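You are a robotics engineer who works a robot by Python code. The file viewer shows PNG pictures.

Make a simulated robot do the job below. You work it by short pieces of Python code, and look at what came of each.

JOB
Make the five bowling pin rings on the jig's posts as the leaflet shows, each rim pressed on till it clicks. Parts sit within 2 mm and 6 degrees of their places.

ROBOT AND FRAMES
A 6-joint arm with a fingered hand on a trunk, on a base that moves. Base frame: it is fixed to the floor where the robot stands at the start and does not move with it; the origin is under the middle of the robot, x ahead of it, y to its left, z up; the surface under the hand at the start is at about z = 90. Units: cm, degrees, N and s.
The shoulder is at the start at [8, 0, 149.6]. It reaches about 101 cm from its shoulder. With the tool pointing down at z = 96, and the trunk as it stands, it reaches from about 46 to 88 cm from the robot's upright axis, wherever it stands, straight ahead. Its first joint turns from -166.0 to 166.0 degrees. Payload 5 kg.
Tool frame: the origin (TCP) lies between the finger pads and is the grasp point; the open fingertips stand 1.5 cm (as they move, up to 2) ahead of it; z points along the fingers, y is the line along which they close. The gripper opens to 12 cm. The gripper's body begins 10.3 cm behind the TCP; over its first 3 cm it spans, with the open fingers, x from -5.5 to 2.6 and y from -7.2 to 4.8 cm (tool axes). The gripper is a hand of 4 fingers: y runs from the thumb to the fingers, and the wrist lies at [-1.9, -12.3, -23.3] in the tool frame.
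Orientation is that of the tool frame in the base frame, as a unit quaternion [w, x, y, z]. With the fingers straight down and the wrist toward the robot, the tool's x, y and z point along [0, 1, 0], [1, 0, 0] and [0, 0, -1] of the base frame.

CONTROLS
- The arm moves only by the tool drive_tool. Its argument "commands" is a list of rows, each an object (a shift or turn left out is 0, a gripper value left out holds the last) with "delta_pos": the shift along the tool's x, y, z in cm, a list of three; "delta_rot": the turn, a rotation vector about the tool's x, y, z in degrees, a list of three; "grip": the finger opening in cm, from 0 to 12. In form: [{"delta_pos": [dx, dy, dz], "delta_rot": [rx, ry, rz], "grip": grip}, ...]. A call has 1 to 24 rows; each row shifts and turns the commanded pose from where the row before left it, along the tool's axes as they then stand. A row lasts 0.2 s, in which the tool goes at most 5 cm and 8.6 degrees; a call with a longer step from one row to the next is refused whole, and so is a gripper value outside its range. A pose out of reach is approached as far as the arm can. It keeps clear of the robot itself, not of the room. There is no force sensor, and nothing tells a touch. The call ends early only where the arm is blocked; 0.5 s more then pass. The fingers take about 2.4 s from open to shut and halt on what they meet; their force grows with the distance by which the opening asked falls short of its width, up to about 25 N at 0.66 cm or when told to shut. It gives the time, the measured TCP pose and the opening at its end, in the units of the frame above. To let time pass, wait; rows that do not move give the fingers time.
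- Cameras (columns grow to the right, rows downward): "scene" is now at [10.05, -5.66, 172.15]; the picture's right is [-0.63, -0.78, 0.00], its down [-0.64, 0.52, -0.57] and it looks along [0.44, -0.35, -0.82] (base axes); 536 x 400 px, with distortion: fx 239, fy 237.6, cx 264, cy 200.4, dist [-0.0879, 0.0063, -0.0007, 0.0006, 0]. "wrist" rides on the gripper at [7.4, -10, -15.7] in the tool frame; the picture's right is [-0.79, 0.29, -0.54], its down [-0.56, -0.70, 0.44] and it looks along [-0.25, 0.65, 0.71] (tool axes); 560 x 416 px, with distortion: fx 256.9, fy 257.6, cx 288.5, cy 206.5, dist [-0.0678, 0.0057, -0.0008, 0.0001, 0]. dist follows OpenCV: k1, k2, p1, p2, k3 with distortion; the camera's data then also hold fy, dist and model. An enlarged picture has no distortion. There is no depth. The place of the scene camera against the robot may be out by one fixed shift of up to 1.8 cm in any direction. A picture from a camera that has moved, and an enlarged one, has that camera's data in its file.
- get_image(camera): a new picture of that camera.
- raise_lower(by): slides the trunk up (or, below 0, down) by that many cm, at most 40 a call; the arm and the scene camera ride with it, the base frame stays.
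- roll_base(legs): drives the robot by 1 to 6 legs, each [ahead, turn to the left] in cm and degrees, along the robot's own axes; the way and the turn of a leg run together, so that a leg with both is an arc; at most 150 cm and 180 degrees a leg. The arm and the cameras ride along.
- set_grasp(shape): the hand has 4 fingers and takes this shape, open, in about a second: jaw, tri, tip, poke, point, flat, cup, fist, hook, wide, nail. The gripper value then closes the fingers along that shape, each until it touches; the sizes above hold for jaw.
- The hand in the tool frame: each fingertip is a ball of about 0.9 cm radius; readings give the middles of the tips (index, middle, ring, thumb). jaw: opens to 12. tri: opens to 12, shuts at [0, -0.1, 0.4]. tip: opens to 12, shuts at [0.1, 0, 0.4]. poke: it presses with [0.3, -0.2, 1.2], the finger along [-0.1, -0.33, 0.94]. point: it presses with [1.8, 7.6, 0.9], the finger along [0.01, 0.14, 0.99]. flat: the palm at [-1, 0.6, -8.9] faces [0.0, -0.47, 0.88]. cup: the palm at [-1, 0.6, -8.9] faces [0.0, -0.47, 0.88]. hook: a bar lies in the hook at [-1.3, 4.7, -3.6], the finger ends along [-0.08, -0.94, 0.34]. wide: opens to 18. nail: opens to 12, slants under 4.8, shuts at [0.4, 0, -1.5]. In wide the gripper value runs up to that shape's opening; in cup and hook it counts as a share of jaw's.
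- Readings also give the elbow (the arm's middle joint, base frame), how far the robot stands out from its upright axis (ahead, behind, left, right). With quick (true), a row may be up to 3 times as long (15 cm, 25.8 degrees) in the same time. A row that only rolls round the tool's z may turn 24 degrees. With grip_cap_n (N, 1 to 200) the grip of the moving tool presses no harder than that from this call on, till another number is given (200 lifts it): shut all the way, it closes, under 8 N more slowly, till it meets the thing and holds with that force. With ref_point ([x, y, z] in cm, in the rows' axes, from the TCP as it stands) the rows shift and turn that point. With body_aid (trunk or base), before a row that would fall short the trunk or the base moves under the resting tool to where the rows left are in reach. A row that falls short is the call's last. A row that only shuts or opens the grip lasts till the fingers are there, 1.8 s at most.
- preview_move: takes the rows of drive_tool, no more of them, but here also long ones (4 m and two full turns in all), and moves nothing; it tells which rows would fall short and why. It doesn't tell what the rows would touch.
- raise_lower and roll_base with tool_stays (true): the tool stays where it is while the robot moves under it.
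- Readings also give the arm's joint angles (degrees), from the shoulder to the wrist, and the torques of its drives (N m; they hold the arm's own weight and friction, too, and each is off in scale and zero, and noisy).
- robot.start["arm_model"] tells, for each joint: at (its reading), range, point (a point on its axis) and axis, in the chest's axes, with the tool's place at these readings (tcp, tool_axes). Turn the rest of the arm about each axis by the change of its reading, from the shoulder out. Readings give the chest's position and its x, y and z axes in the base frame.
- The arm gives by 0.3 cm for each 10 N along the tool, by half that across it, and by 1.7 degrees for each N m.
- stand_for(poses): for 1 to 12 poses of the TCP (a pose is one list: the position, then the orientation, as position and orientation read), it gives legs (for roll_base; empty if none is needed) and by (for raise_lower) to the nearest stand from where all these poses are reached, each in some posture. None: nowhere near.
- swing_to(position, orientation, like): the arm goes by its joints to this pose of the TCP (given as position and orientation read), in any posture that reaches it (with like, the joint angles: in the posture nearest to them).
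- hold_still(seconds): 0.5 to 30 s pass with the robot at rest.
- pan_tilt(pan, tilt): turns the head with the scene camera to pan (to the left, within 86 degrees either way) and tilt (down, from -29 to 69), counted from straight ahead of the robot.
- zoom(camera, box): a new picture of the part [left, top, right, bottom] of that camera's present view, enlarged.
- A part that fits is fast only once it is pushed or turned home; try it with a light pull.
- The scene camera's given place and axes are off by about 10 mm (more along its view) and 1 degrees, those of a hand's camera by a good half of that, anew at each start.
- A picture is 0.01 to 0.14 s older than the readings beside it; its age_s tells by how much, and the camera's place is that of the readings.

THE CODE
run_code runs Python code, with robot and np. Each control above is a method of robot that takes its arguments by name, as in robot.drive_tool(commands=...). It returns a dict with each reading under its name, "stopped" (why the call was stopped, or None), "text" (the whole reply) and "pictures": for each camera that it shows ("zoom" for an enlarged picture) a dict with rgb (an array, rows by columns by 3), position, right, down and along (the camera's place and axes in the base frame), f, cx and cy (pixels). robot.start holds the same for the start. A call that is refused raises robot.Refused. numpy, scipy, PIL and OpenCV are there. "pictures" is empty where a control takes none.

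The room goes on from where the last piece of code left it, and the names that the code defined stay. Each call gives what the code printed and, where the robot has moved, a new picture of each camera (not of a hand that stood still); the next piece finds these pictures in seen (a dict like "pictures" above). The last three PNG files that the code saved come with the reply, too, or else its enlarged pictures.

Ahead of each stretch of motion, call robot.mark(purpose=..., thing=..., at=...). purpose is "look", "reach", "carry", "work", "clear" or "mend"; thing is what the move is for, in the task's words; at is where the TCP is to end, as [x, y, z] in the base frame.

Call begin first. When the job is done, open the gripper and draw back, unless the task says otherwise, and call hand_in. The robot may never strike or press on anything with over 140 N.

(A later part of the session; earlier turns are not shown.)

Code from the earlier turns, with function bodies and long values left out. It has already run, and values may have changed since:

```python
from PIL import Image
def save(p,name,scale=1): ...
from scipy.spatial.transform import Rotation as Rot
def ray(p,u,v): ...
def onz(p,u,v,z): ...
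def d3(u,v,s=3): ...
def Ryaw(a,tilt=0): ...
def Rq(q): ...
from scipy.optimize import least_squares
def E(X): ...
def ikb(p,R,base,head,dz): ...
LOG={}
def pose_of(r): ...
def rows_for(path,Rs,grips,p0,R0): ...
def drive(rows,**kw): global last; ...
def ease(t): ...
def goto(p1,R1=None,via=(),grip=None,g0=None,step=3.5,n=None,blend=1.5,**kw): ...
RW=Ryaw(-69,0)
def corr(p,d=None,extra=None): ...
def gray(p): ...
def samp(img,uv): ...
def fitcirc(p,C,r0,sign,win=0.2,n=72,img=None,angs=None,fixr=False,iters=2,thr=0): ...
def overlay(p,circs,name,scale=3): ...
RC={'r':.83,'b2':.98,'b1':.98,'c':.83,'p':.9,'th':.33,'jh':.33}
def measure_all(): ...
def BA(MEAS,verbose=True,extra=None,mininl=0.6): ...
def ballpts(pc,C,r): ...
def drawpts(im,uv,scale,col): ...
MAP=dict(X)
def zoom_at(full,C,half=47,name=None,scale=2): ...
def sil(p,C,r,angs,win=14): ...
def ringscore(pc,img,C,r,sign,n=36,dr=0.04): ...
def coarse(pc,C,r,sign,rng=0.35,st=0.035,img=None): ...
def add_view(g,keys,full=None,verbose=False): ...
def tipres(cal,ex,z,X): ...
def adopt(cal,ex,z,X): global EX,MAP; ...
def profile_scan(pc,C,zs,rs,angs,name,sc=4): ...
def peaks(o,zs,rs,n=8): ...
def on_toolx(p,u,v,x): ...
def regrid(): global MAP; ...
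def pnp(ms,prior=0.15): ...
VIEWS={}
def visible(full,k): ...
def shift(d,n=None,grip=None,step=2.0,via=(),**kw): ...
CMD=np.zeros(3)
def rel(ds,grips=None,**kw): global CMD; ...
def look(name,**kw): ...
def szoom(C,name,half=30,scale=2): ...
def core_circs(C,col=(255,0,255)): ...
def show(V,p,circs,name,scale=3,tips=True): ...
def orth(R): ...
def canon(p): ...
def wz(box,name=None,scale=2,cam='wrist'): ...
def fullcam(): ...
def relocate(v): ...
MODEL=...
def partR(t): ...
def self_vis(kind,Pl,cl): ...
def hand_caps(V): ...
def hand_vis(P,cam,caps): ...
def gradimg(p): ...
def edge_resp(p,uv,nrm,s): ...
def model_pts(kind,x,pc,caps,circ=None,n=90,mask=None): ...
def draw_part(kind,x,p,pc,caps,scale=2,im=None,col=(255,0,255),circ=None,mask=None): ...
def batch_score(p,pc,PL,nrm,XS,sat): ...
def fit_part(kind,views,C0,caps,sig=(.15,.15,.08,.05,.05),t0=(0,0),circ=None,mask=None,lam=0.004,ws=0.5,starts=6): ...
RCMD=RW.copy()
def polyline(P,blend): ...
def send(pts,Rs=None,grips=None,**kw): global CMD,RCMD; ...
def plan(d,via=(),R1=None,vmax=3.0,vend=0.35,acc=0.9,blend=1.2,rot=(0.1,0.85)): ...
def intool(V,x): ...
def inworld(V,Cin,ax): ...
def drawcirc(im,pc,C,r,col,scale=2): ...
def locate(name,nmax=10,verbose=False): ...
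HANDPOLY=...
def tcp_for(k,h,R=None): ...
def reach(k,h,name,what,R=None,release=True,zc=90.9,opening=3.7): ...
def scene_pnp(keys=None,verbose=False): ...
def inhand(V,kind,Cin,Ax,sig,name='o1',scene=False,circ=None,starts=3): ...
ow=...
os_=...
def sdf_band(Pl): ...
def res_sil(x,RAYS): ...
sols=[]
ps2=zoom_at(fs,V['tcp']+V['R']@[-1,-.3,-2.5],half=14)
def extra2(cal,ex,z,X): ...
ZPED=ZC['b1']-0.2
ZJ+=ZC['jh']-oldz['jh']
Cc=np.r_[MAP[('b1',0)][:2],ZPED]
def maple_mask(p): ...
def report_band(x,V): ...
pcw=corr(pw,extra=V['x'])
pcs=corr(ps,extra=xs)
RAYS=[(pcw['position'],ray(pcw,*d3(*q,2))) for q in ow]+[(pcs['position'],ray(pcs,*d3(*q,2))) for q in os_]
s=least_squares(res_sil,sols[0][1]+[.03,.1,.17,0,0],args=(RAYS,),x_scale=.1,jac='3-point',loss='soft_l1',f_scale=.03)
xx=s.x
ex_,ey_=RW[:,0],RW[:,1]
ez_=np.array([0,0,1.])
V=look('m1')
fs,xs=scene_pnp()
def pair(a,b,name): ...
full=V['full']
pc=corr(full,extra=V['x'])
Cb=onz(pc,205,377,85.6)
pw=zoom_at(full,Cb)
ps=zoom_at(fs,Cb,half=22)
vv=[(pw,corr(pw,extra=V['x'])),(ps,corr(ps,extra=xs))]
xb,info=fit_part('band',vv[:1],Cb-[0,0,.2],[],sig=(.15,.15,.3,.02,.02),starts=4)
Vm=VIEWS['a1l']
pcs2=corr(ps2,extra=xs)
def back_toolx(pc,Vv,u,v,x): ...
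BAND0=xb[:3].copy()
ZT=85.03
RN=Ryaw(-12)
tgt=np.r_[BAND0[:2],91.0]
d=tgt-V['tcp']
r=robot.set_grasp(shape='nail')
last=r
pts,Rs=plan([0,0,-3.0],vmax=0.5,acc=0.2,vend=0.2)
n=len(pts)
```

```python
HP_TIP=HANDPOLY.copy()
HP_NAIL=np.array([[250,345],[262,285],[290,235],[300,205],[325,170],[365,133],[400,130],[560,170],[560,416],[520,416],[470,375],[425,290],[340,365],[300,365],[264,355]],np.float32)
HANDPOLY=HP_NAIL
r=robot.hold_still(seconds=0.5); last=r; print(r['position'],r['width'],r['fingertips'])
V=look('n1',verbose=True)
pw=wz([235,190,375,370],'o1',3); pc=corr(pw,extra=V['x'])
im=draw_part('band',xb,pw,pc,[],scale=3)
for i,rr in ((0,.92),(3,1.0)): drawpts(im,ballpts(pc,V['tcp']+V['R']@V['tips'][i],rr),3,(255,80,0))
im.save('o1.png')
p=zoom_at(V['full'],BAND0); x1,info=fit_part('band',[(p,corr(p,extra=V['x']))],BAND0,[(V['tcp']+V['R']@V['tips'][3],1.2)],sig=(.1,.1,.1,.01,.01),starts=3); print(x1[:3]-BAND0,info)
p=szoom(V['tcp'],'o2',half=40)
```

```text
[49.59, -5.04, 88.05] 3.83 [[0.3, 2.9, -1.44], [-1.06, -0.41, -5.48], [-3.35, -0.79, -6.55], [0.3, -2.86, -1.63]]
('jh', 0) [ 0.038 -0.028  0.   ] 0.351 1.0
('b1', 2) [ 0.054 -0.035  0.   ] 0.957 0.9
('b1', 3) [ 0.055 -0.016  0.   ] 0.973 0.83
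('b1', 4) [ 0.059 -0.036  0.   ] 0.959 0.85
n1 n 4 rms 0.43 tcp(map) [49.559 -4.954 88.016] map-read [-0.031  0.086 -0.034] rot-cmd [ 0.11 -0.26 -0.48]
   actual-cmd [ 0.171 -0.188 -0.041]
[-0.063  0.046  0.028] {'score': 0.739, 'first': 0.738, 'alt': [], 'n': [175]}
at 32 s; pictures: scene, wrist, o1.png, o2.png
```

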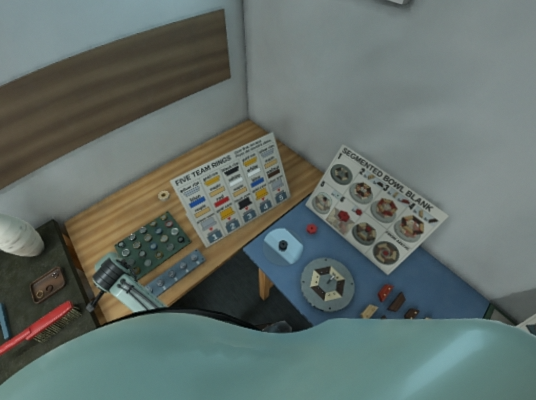

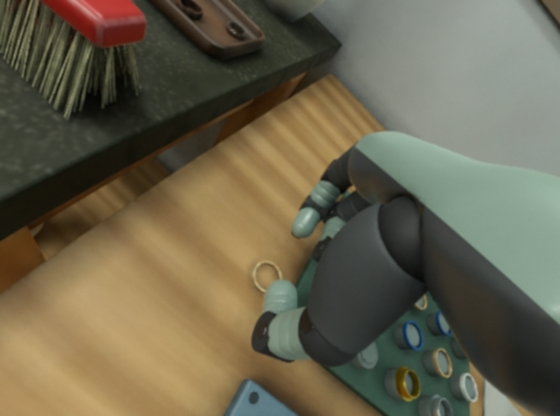

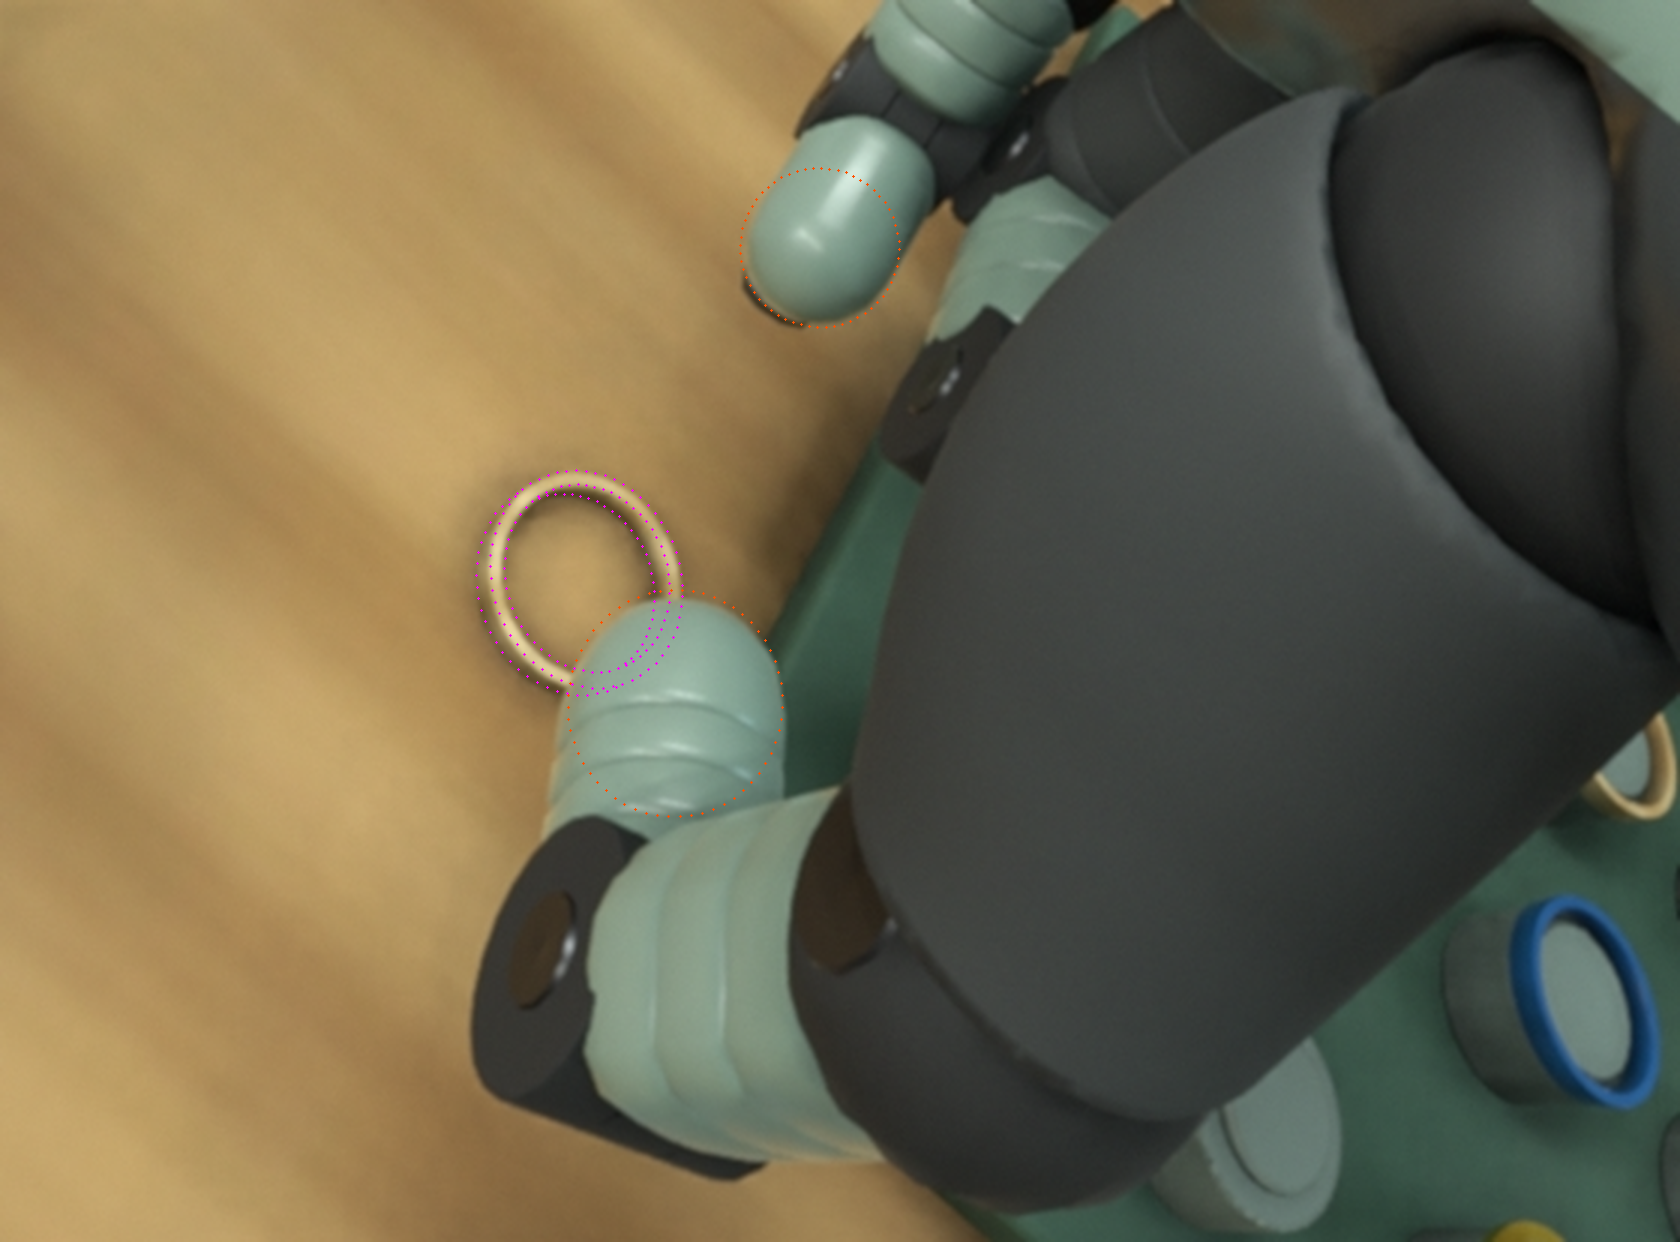

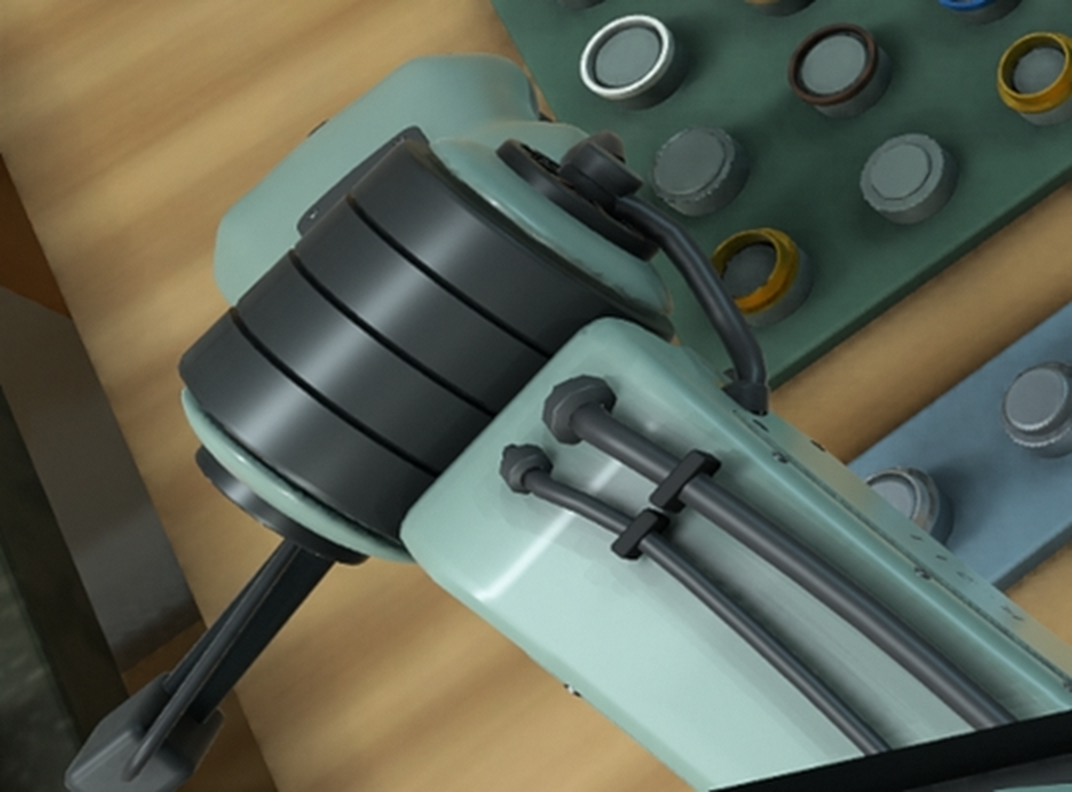

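```python
pwn=LOG['o1']; pcn=corr(pwn,extra=V['x'])
print('thumb IP',back_toolx(pcn,V,*d3(542,950),1.4),back_toolx(pcn,V,*d3(542,950),1.6),'index DIP',back_toolx(pcn,V,*d3(835,82),1.3),'mid PIP',back_toolx(pcn,V,*d3(1018,147),-.2),'mid DIP',back_toolx(pcn,V,*d3(938,388),-.1))
B1=x1[:3].copy(); B1[2]=ZT
tgt=np.r_[(B1-V['R']@np.array([.33,0,0]))[:2],ZT-0.55]; d=tgt-V['tcp']; print(d)
pts,Rs=plan(d,via=[[d[0],d[1],-1.2]],vmax=1.0,acc=0.5,vend=0.15); print(len(pts))
send(pts)
V=look('n2',verbose=True); print(V['tcp']-tgt,last['joint torques'])
pw=wz([240,200,360,330],'o1',3); pc=corr(pw,extra=V['x'])
im=draw_part('band',np.r_[B1,0,0],pw,pc,[],scale=3)
for i,rr in ((0,.92),(3,1.0)): drawpts(im,ballpts(pc,V['tcp']+V['R']@V['tips'][i],rr),3,(255,80,0)); print(V['R'].T@(V['tcp']+V['R']@V['tips'][i]-B1))
im.save('o1.png')
```

```text
thumb IP [ 1.4   -5.764 -3.131] [ 1.6   -5.894 -3.587] index DIP [ 1.3    4.142 -2.545] mid PIP [-0.2    3.201 -4.282] mid DIP [-0.1    0.02  -4.099]
[-0.229 -0.304 -3.536]
6
t 33.7 read [49.41, -5.33, 84.46] w 3.83 tips [0.3, 2.9, -1.44] [0.3, -2.86, -1.63]
('jh', 0) [ 0.017 -0.03   0.   ] 0.354 1.0
n2 n 1 rms 0.01 tcp(map) [49.341 -5.291 84.478] map-read [-0.069  0.039  0.018] rot-cmd [ 0.1  -0.26 -0.41]
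   actual-cmd [ 0.182 -0.221 -0.044]
[ 0.011 -0.033 -0.002] [0.88, 16.83, -1.64, 9.48, 0.04, 1.47, 0.25]
[-0.061  2.915 -0.889]
[-0.061 -2.845 -1.079]
at 34 s; pictures: scene, wrist, o1.png
```

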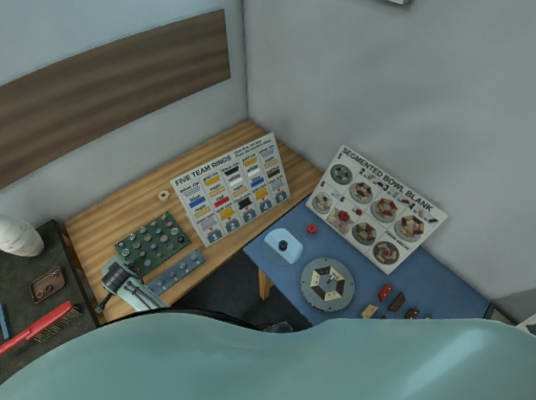

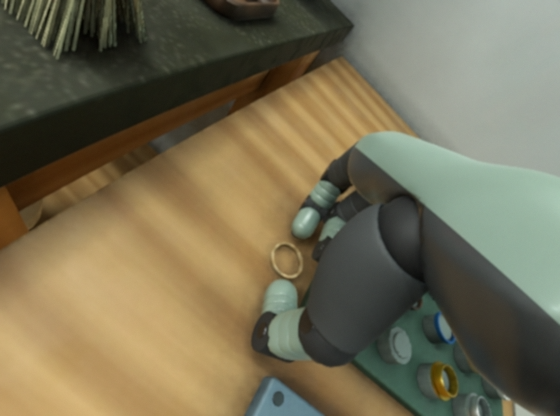

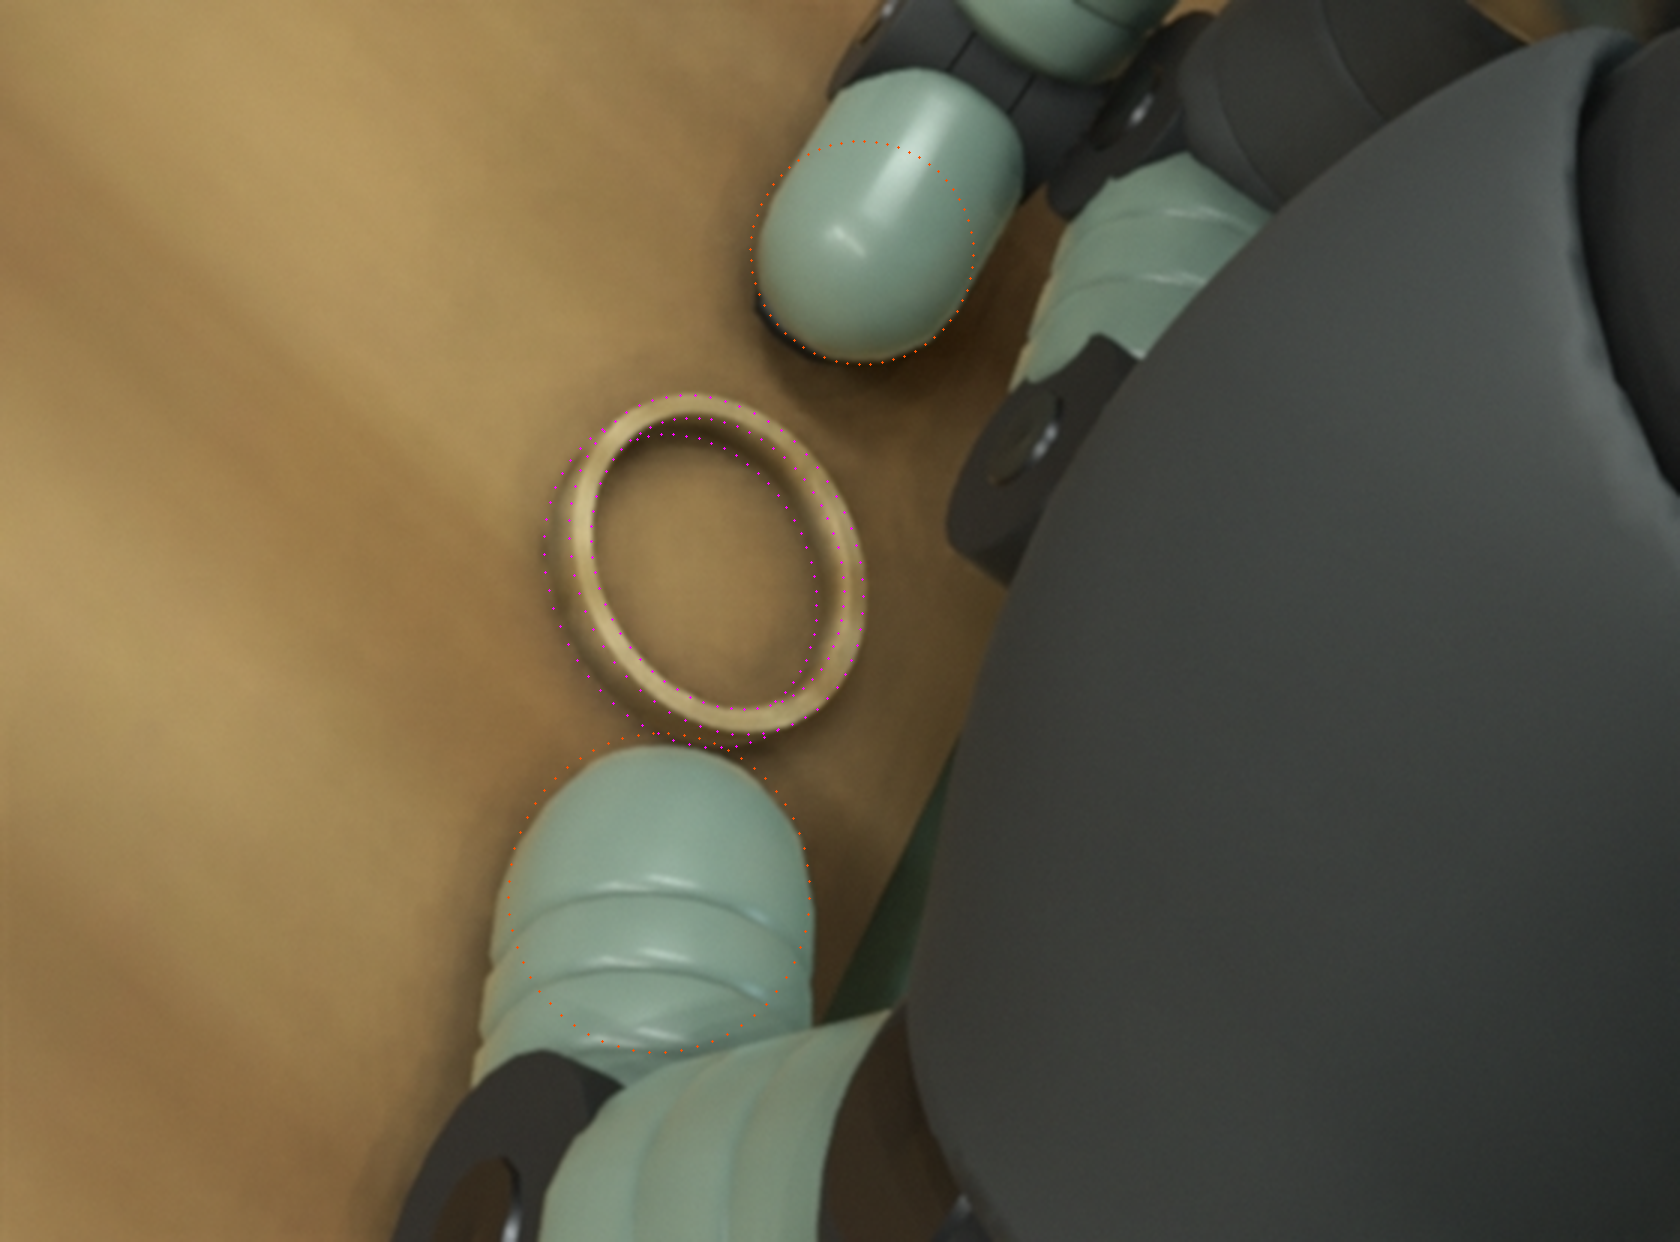

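```python
RC.update({'b1':.968,'b2':.968})
send([CMD+[0,0,-.1],CMD+[0,0,-.2]])
print(last['joint torques'],last['fingertips'])
def band_as_ref(V,B):
    pw=zoom_at(V['full'],B); pc=corr(pw,extra=V['x']); x,info=fit_part('band',[(pw,pc)],B,[(V['tcp']+V['R']@V['tips'][3],1.1)],sig=(.05,.05,.1,.01,.01),starts=2,circ=MODEL['band']['circ'][:2]+MODEL['band']['circ'][3:]); print('band in tool',intool(V,x)[0],info); return x
V=look('n3'); x=band_as_ref(V,B1)
pw=wz([240,200,360,330],'o1',3); pc=corr(pw,extra=V['x'])
A=np.asarray(LOG['o1']['rgb']); 
im=overlay(pw,[],None,2)
for i,rr in ((0,.92),(3,1.0)): drawpts(im,ballpts(pc,V['tcp']+V['R']@V['tips'][i],rr),2,(255,80,0)); print(V['R'].T@(V['tcp']+V['R']@V['tips'][i]-x[:3]))
im.save('o1.png')
```

```text
t 34.3 read [49.36, -5.3, 84.47] w 3.86 tips [0.3, 2.9, -1.44] [0.3, -2.86, -1.63]
[0.55, 15.84, -0.9, 8.66, 0.05, 1.24, 0.19] [[0.3, 2.9, -1.44], [-1.06, -0.41, -5.48], [-3.35, -0.79, -6.55], [0.3, -2.86, -1.63]]
n3 n 1 rms 0.01 tcp(map) [49.311 -5.31  84.445] map-read [-0.049 -0.01  -0.025] rot-cmd [ 0.12 -0.38 -0.4 ]
   actual-cmd [ 0.152 -0.24   0.123]
band in tool [ 0.404  0.019 -0.612] {'score': 0.747, 'first': 0.747, 'alt': [], 'n': [224]}
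[-0.104  2.881 -0.828]
[-0.104 -2.879 -1.018]
at 34 s; pictures: scene, wrist, o1.png
```

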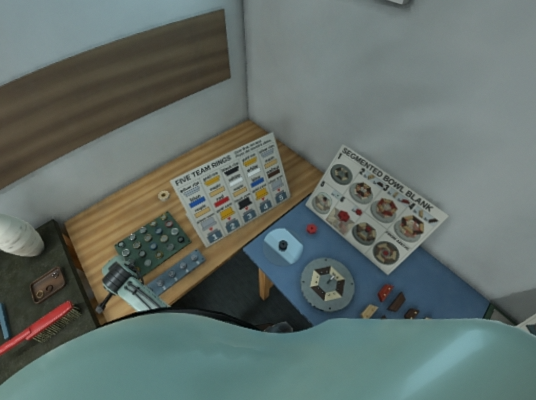

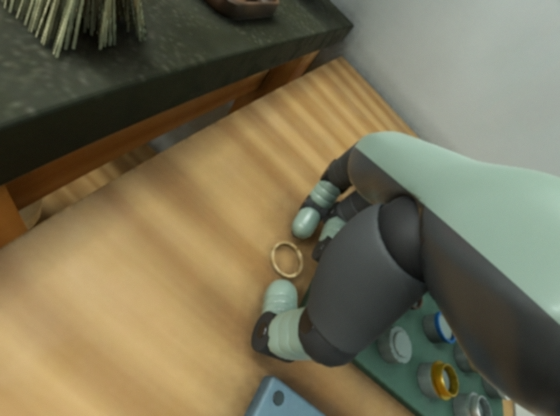

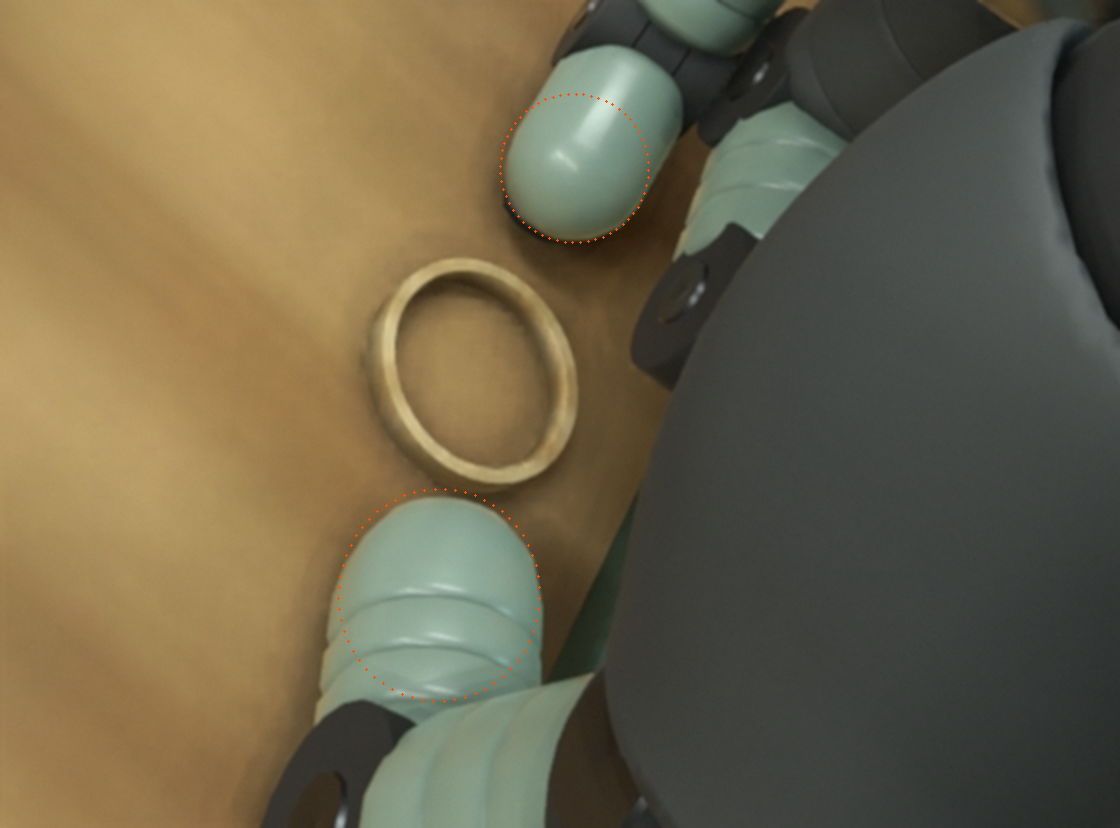

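```python
B1=x[:3].copy()
send([CMD,CMD,CMD],grips=[0,None,None],grip_cap_n=5)
print(last['joint torques'],last['fingertips'])
V=look('n4')
def caps_nail(V):
    t=V['tips']; L=[]
    for s in np.linspace(0,1,5): L.append((V['tcp']+V['R']@(t[3]+s*np.array([0,-2.6,-1.4])),1.05+.15*s))
    L.append((V['tcp']+V['R']@t[0],.85)); return L
pw=zoom_at(V['full'],B1); pc=corr(pw,extra=V['x']); caps=caps_nail(V)
x,info=fit_part('band',[(pw,pc)],B1,caps,sig=(.15,.15,.1,.06,.06),starts=4); print(x[:3]-B1,np.degrees(x[3:]),intool(V,x),info)
save(pw,'o1.png',2); im=draw_part('band',x,pw,pc,caps)
for i,rr in ((0,.92),(3,1.0)): drawpts(im,ballpts(pc,V['tcp']+V['R']@V['tips'][i],rr),2,(255,80,0)); print(V['R'].T@(V['tcp']+V['R']@V['tips'][i]-x[:3]))
im.save('o2.png')
```

```text
t 36.0 read [49.31, -5.29, 84.47] w 1.95 tips [0.5, 1.85, -1.51] [0.29, -2.07, -1.69]
[1.36, 14.89, -0.78, 8.87, 0.23, 1.12, 0.09] [[0.5, 1.85, -1.51], [-1.15, -0.49, -6.12], [-3.28, -0.75, -7.16], [0.29, -2.07, -1.69]]
n4 n 1 rms 0.00 tcp(map) [49.277 -5.29  84.436] map-read [-0.033 -0.    -0.034] rot-cmd [ 0.14 -0.34 -0.38]
   actual-cmd [ 0.117 -0.22   0.115]
[-0.215 -0.008 -0.042] [-2.217 -0.825] (array([ 0.338, -0.152, -0.58 ]), array([ 0.038, -0.017, -0.999])) {'score': 0.67, 'first': 0.667, 'alt': [], 'n': [192]}
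[ 0.162  2.002 -0.93 ]
[-0.048 -1.918 -1.11 ]
at 36 s; pictures: scene, wrist, o1.png, o2.png
```

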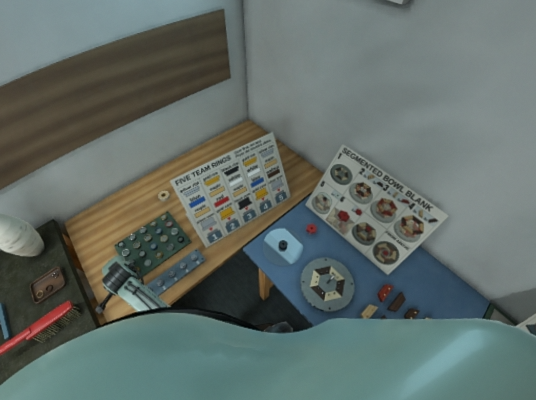

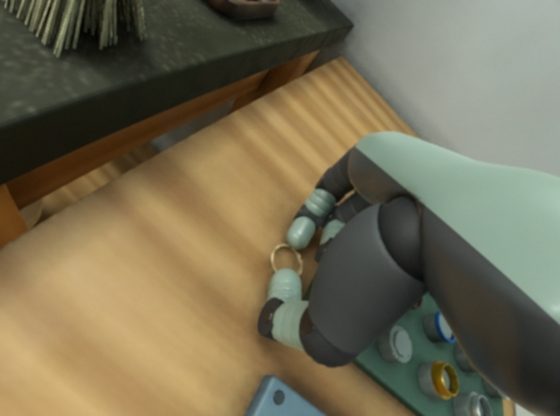

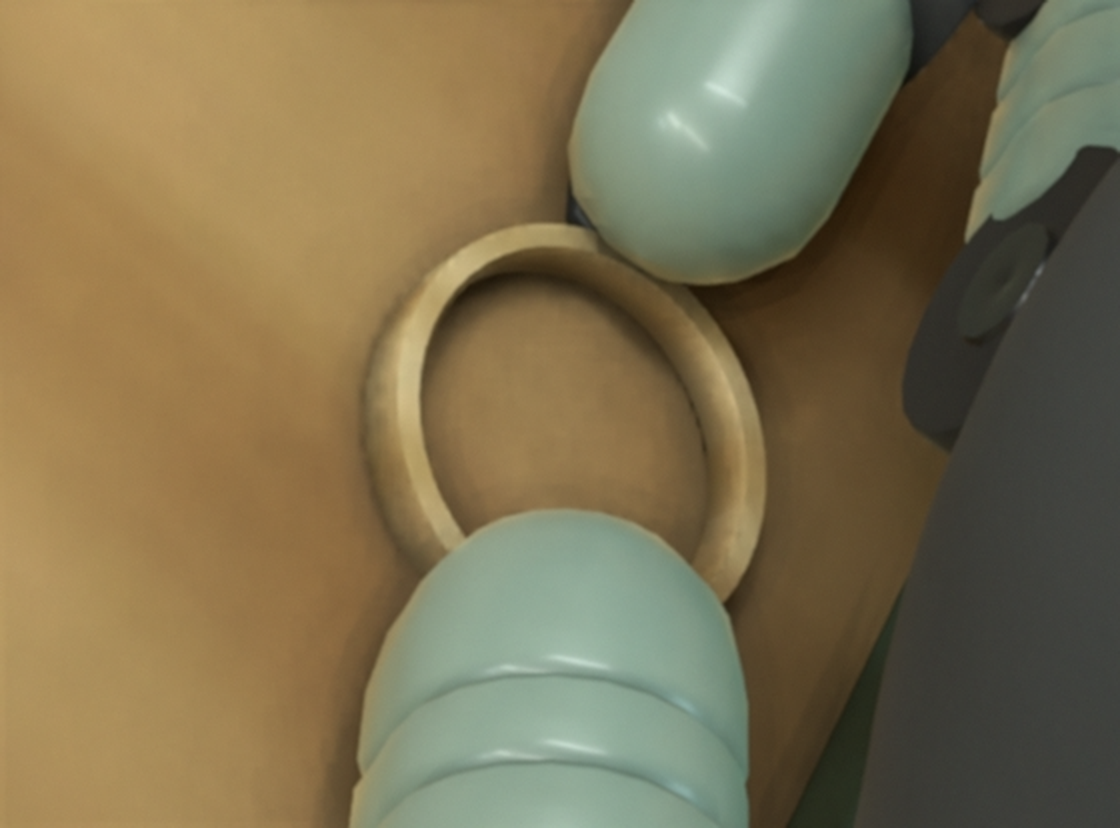

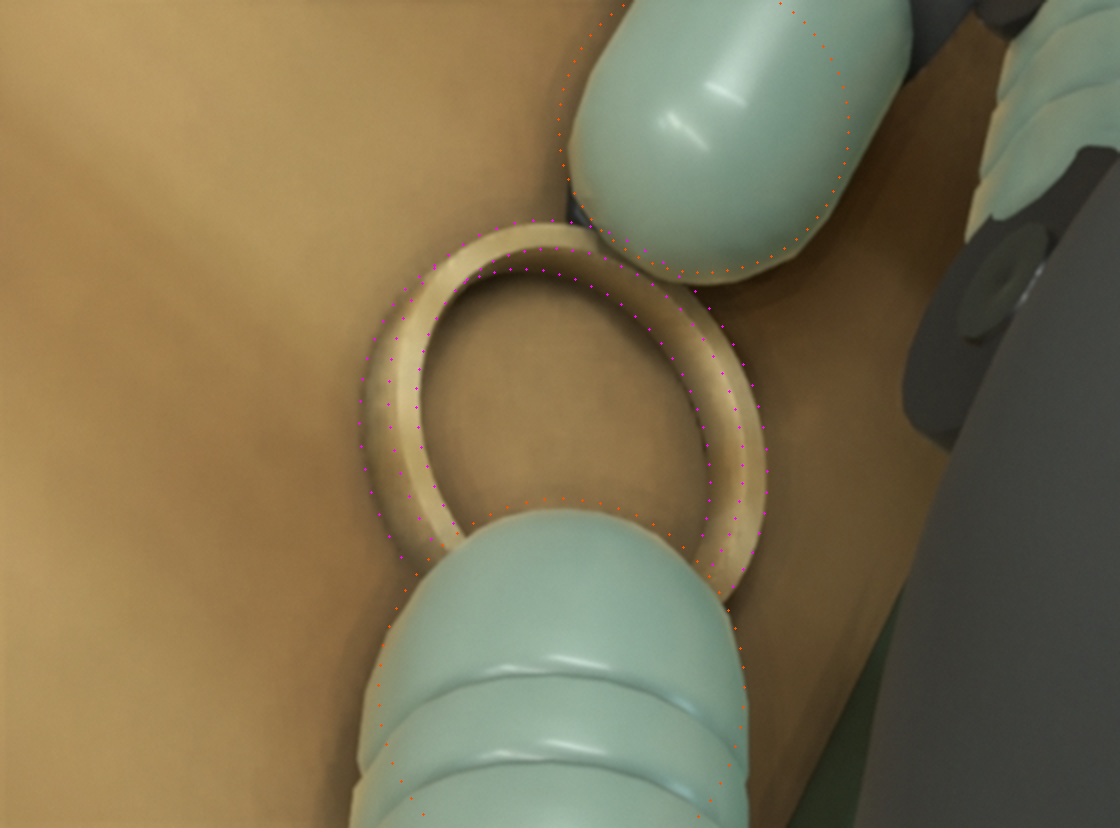

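```python
Cin,Ax=intool(V,x)
send([CMD+[0,0,.5],CMD+[0,0,1.2]])
V=look('n5'); hc0=hand_caps; hand_caps=caps_nail
x,Cin,Ax=inhand(V,'band',Cin,Ax,(.12,.12,.15,.07,.07),'o1',starts=4); print(x[:3]-B1,Ax)
save(V['pw'],'o2.png',2)
```

```text
t 36.8 read [49.39, -5.32, 85.46] w 1.87 tips [0.56, 1.89, -1.39] [0.31, -2.15, -1.65]
n5 n 2 rms 0.07 tcp(map) [49.291 -5.273 85.544] map-read [-0.099  0.047  0.084] rot-cmd [ 0.17 -0.29 -0.49]
   actual-cmd [ 0.132 -0.203  0.023]
band at [49.233 -4.91  86.055] tilt [-1.9 -0.2] in tool [ 0.343 -0.133 -0.509] {'score': 0.676, 'first': 0.676, 'alt': [], 'n': [195]}
[-0.179  0.01   0.996] [ 0.036 -0.007 -0.999]
at 37 s; pictures: scene, wrist, o1.png, o2.png
```

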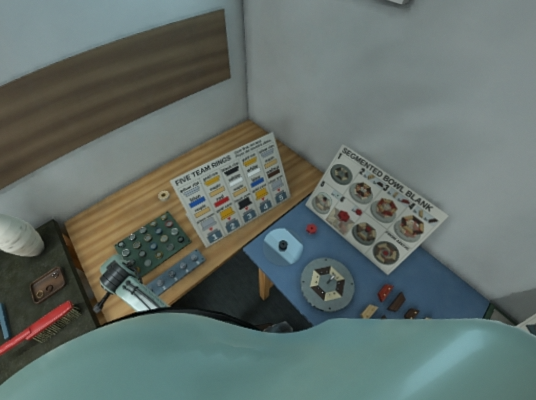

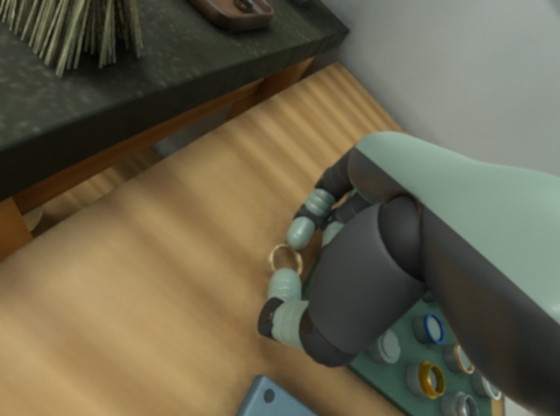

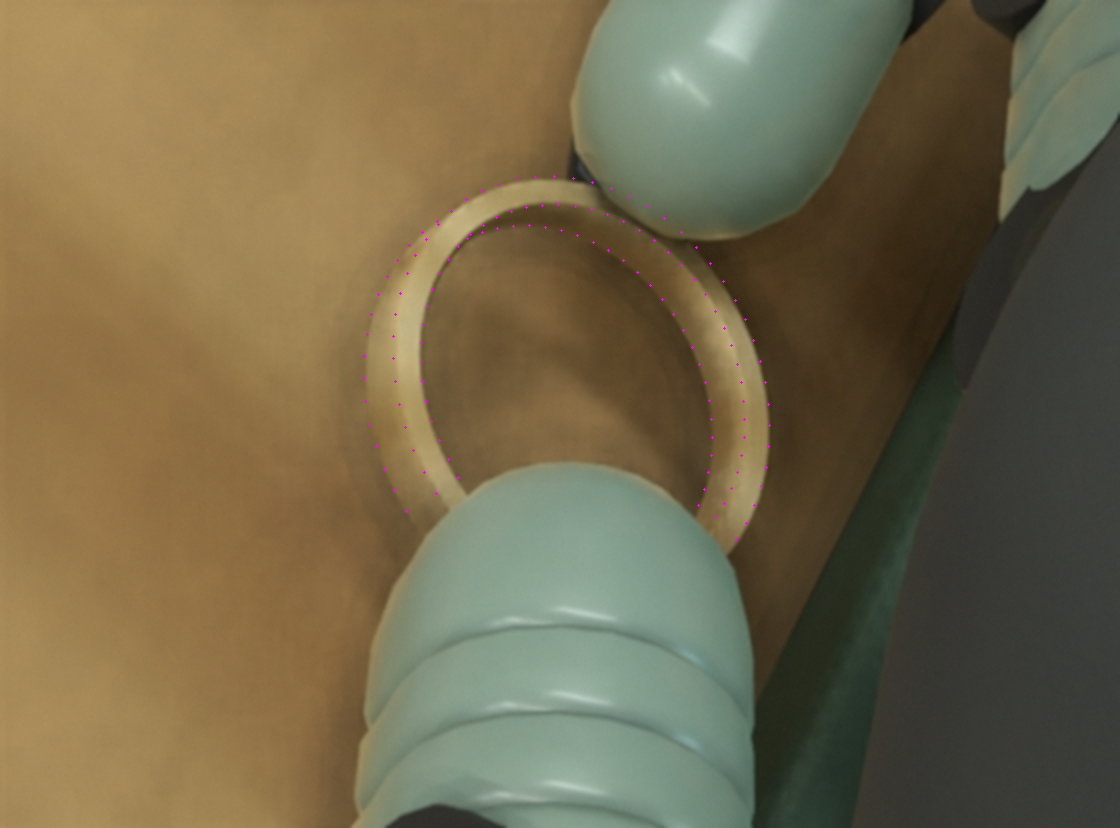

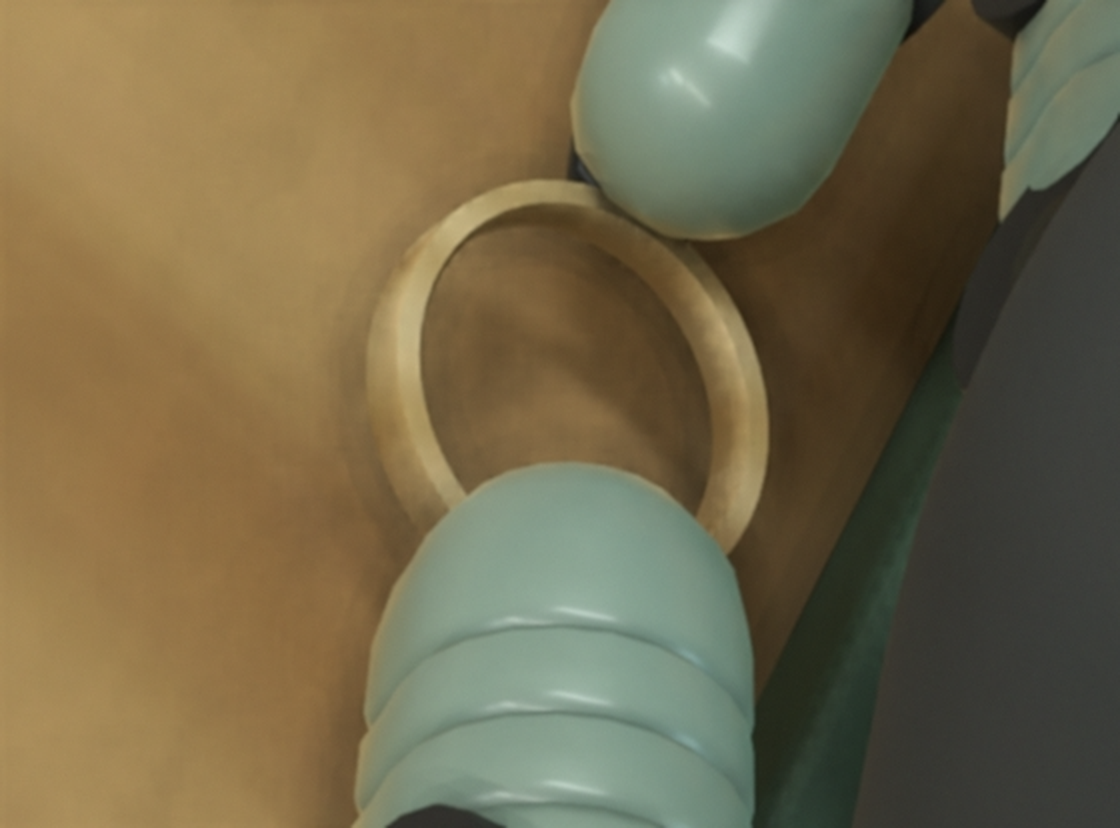

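```python
def hover(V,Cin,Ax,goal,zc,level=True,Rbase=None):
    x=inworld(V,Cin,Ax); dR=Rot.from_rotvec(-np.r_[x[3:],0]).as_matrix() if level else np.eye(3)
    tcp1=goal-dR@V['R']@Cin; d=tcp1-V['tcp']; d[2]-=0.09; up=max(zc-x[2],0)
    via=([[0,0,up]] if up>0.05 else [])+[[d[0],d[1],up]]
    pts,Rs=plan(d,via=via,R1=dR@RCMD); print(len(pts),'rows',d); return send(pts,Rs)
robot.mark(purpose='carry',thing='maple band to post 1',at=[38.3,-6.3,87.3])
goal=np.r_[MAP[('p',0)][:2],ZJ+0.8+0.4]
hover(V,Cin,Ax,goal,89.9)
V=look('n6',verbose=True)
x,Cin,Ax=inhand(V,'band',Cin,Ax,(.08,.08,.08,.04,.04),'o1',starts=3); print('band-goal',x[:3]-goal)
pw,pc=V['vv'][0]; seat=np.r_[MAP[('p',0)][:2],ZJ]
im=draw_part('core',np.r_[seat,0,0],pw,pc,caps_nail(V),im=V['im'],col=(0,255,255)); im.save('o1.png'); save(pw,'o2.png',2)
```

```text
9 rows [-10.95   -1.038   2.645]
t 39.1 read [38.39, -6.22, 88.2] w 1.87 tips [0.56, 1.89, -1.39] [0.31, -2.15, -1.65]
('jh', 2) [0.118 0.05  0.   ] 0.352 1.0
('jh', 0) [0.132 0.047 0.   ] 0.355 1.0
('th', 2) [0.162 0.05  0.   ] 0.359 1.0
('jh', 1) [ 0.097 -0.089  0.   ] 0.359 0.88
('th', 3) [ 0.124 -0.061  0.   ] 0.364 1.0
('th', 0) [0.214 0.043 0.   ] 0.366 1.0
n6 n 6 rms 0.46 tcp(map) [38.379 -6.323 88.096] map-read [-0.011 -0.103 -0.104] rot-cmd [ 0.08 -0.17 -0.11]
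   actual-cmd [ 0.17  -0.215 -0.07 ]
band at [38.315 -5.974 88.627] tilt [-0.9  0.9] in tool [ 0.345 -0.14  -0.518] {'score': 0.711, 'first': 0.711, 'alt': [], 'n': [197]}
band-goal [ 0.03  -0.009 -0.175]
at 39 s; pictures: scene, wrist, o1.png, o2.png
```

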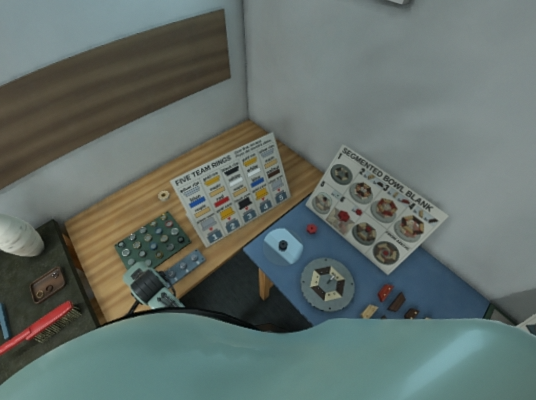

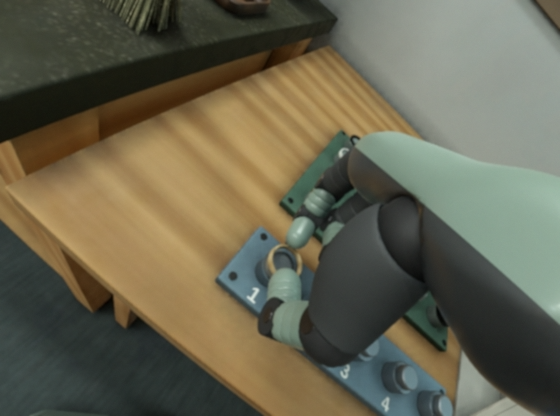

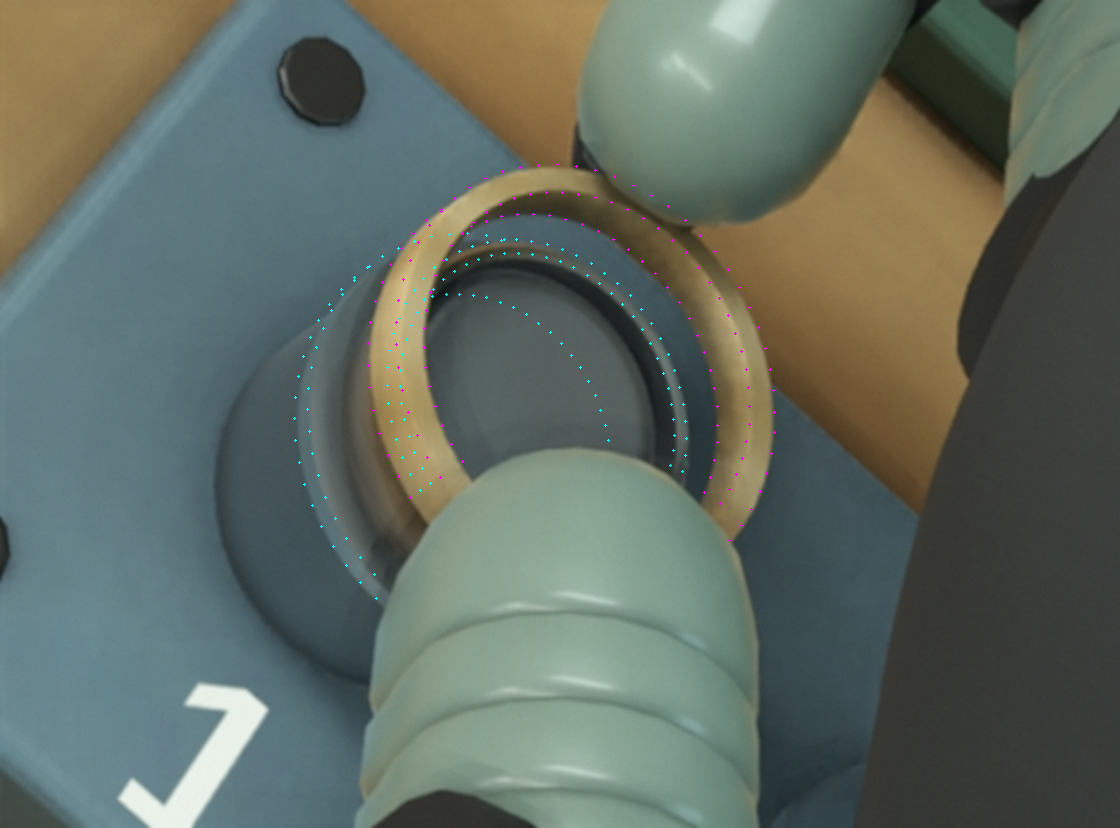

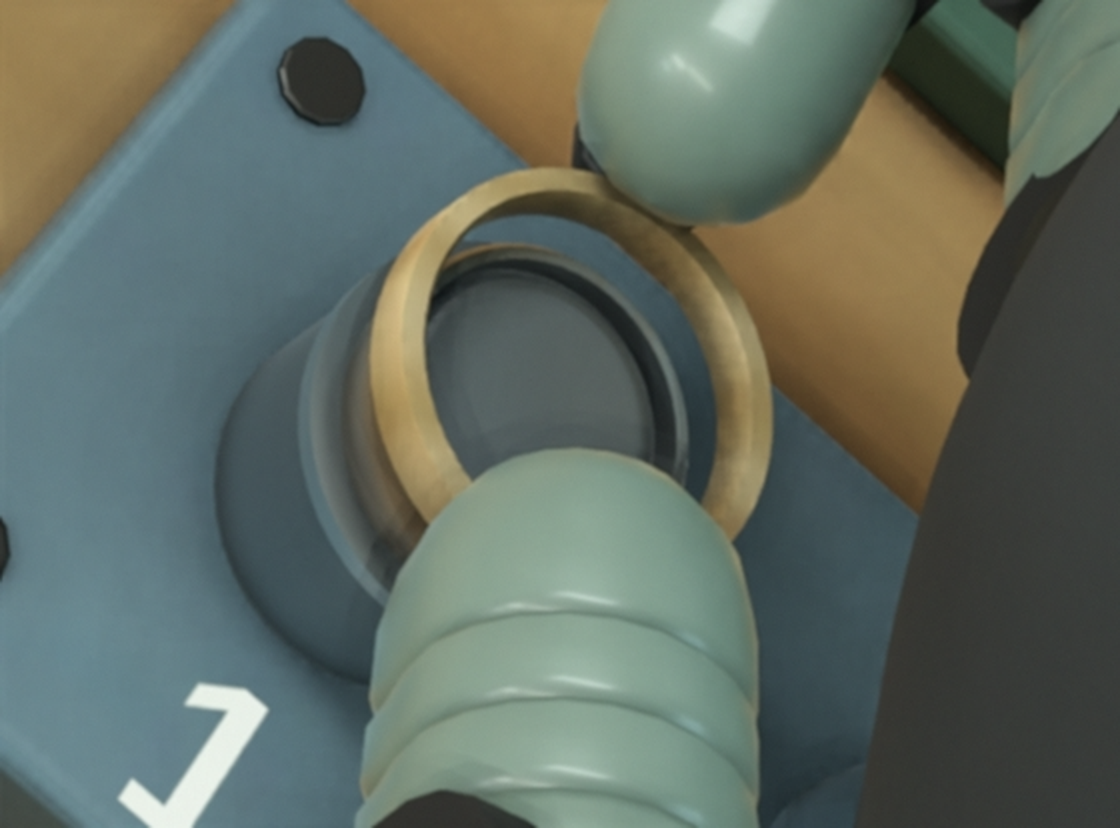

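```python
lat=np.r_[seat[:2]-x[:2],0]
send([CMD+lat*1.3-[0,0,z] for z in (.14,.28,.42)])
V=look('n7'); x,Cin,Ax=inhand(V,'band',Cin,Ax,(.06,.06,.06,.04,.04),'o1',starts=2,circ=MODEL['band']['circ'][:3]); print('band-seat',x[:3]-seat-[0,0,.2],Ax)
pw,pc=V['vv'][0]; im=draw_part('core',np.r_[seat,0,0],pw,pc,caps_nail(V),im=V['im'],col=(0,255,255),circ=[(.8,1.07),(.8,.98)]); im.save('o1.png'); save(pw,'o2.png',2)
```

```text
t 39.8 read [38.28, -6.32, 87.79] w 1.87 tips [0.56, 1.89, -1.39] [0.31, -2.15, -1.65]
n7 n 6 rms 0.63 tcp(map) [38.304 -6.36  87.712] map-read [ 0.024 -0.04  -0.078] rot-cmd [ 0.06 -0.21 -0.12]
   actual-cmd [ 0.133 -0.264 -0.034]
band at [38.228 -6.008 88.22 ] tilt [-0.6  1.9] in tool [ 0.345 -0.152 -0.496] {'score': 0.709, 'first': 0.709, 'alt': [], 'n': [158]}
band-seat [-0.058 -0.043  0.419] [ 0.051  0.022 -0.998]
at 40 s; pictures: scene, wrist, o1.png, o2.png
```

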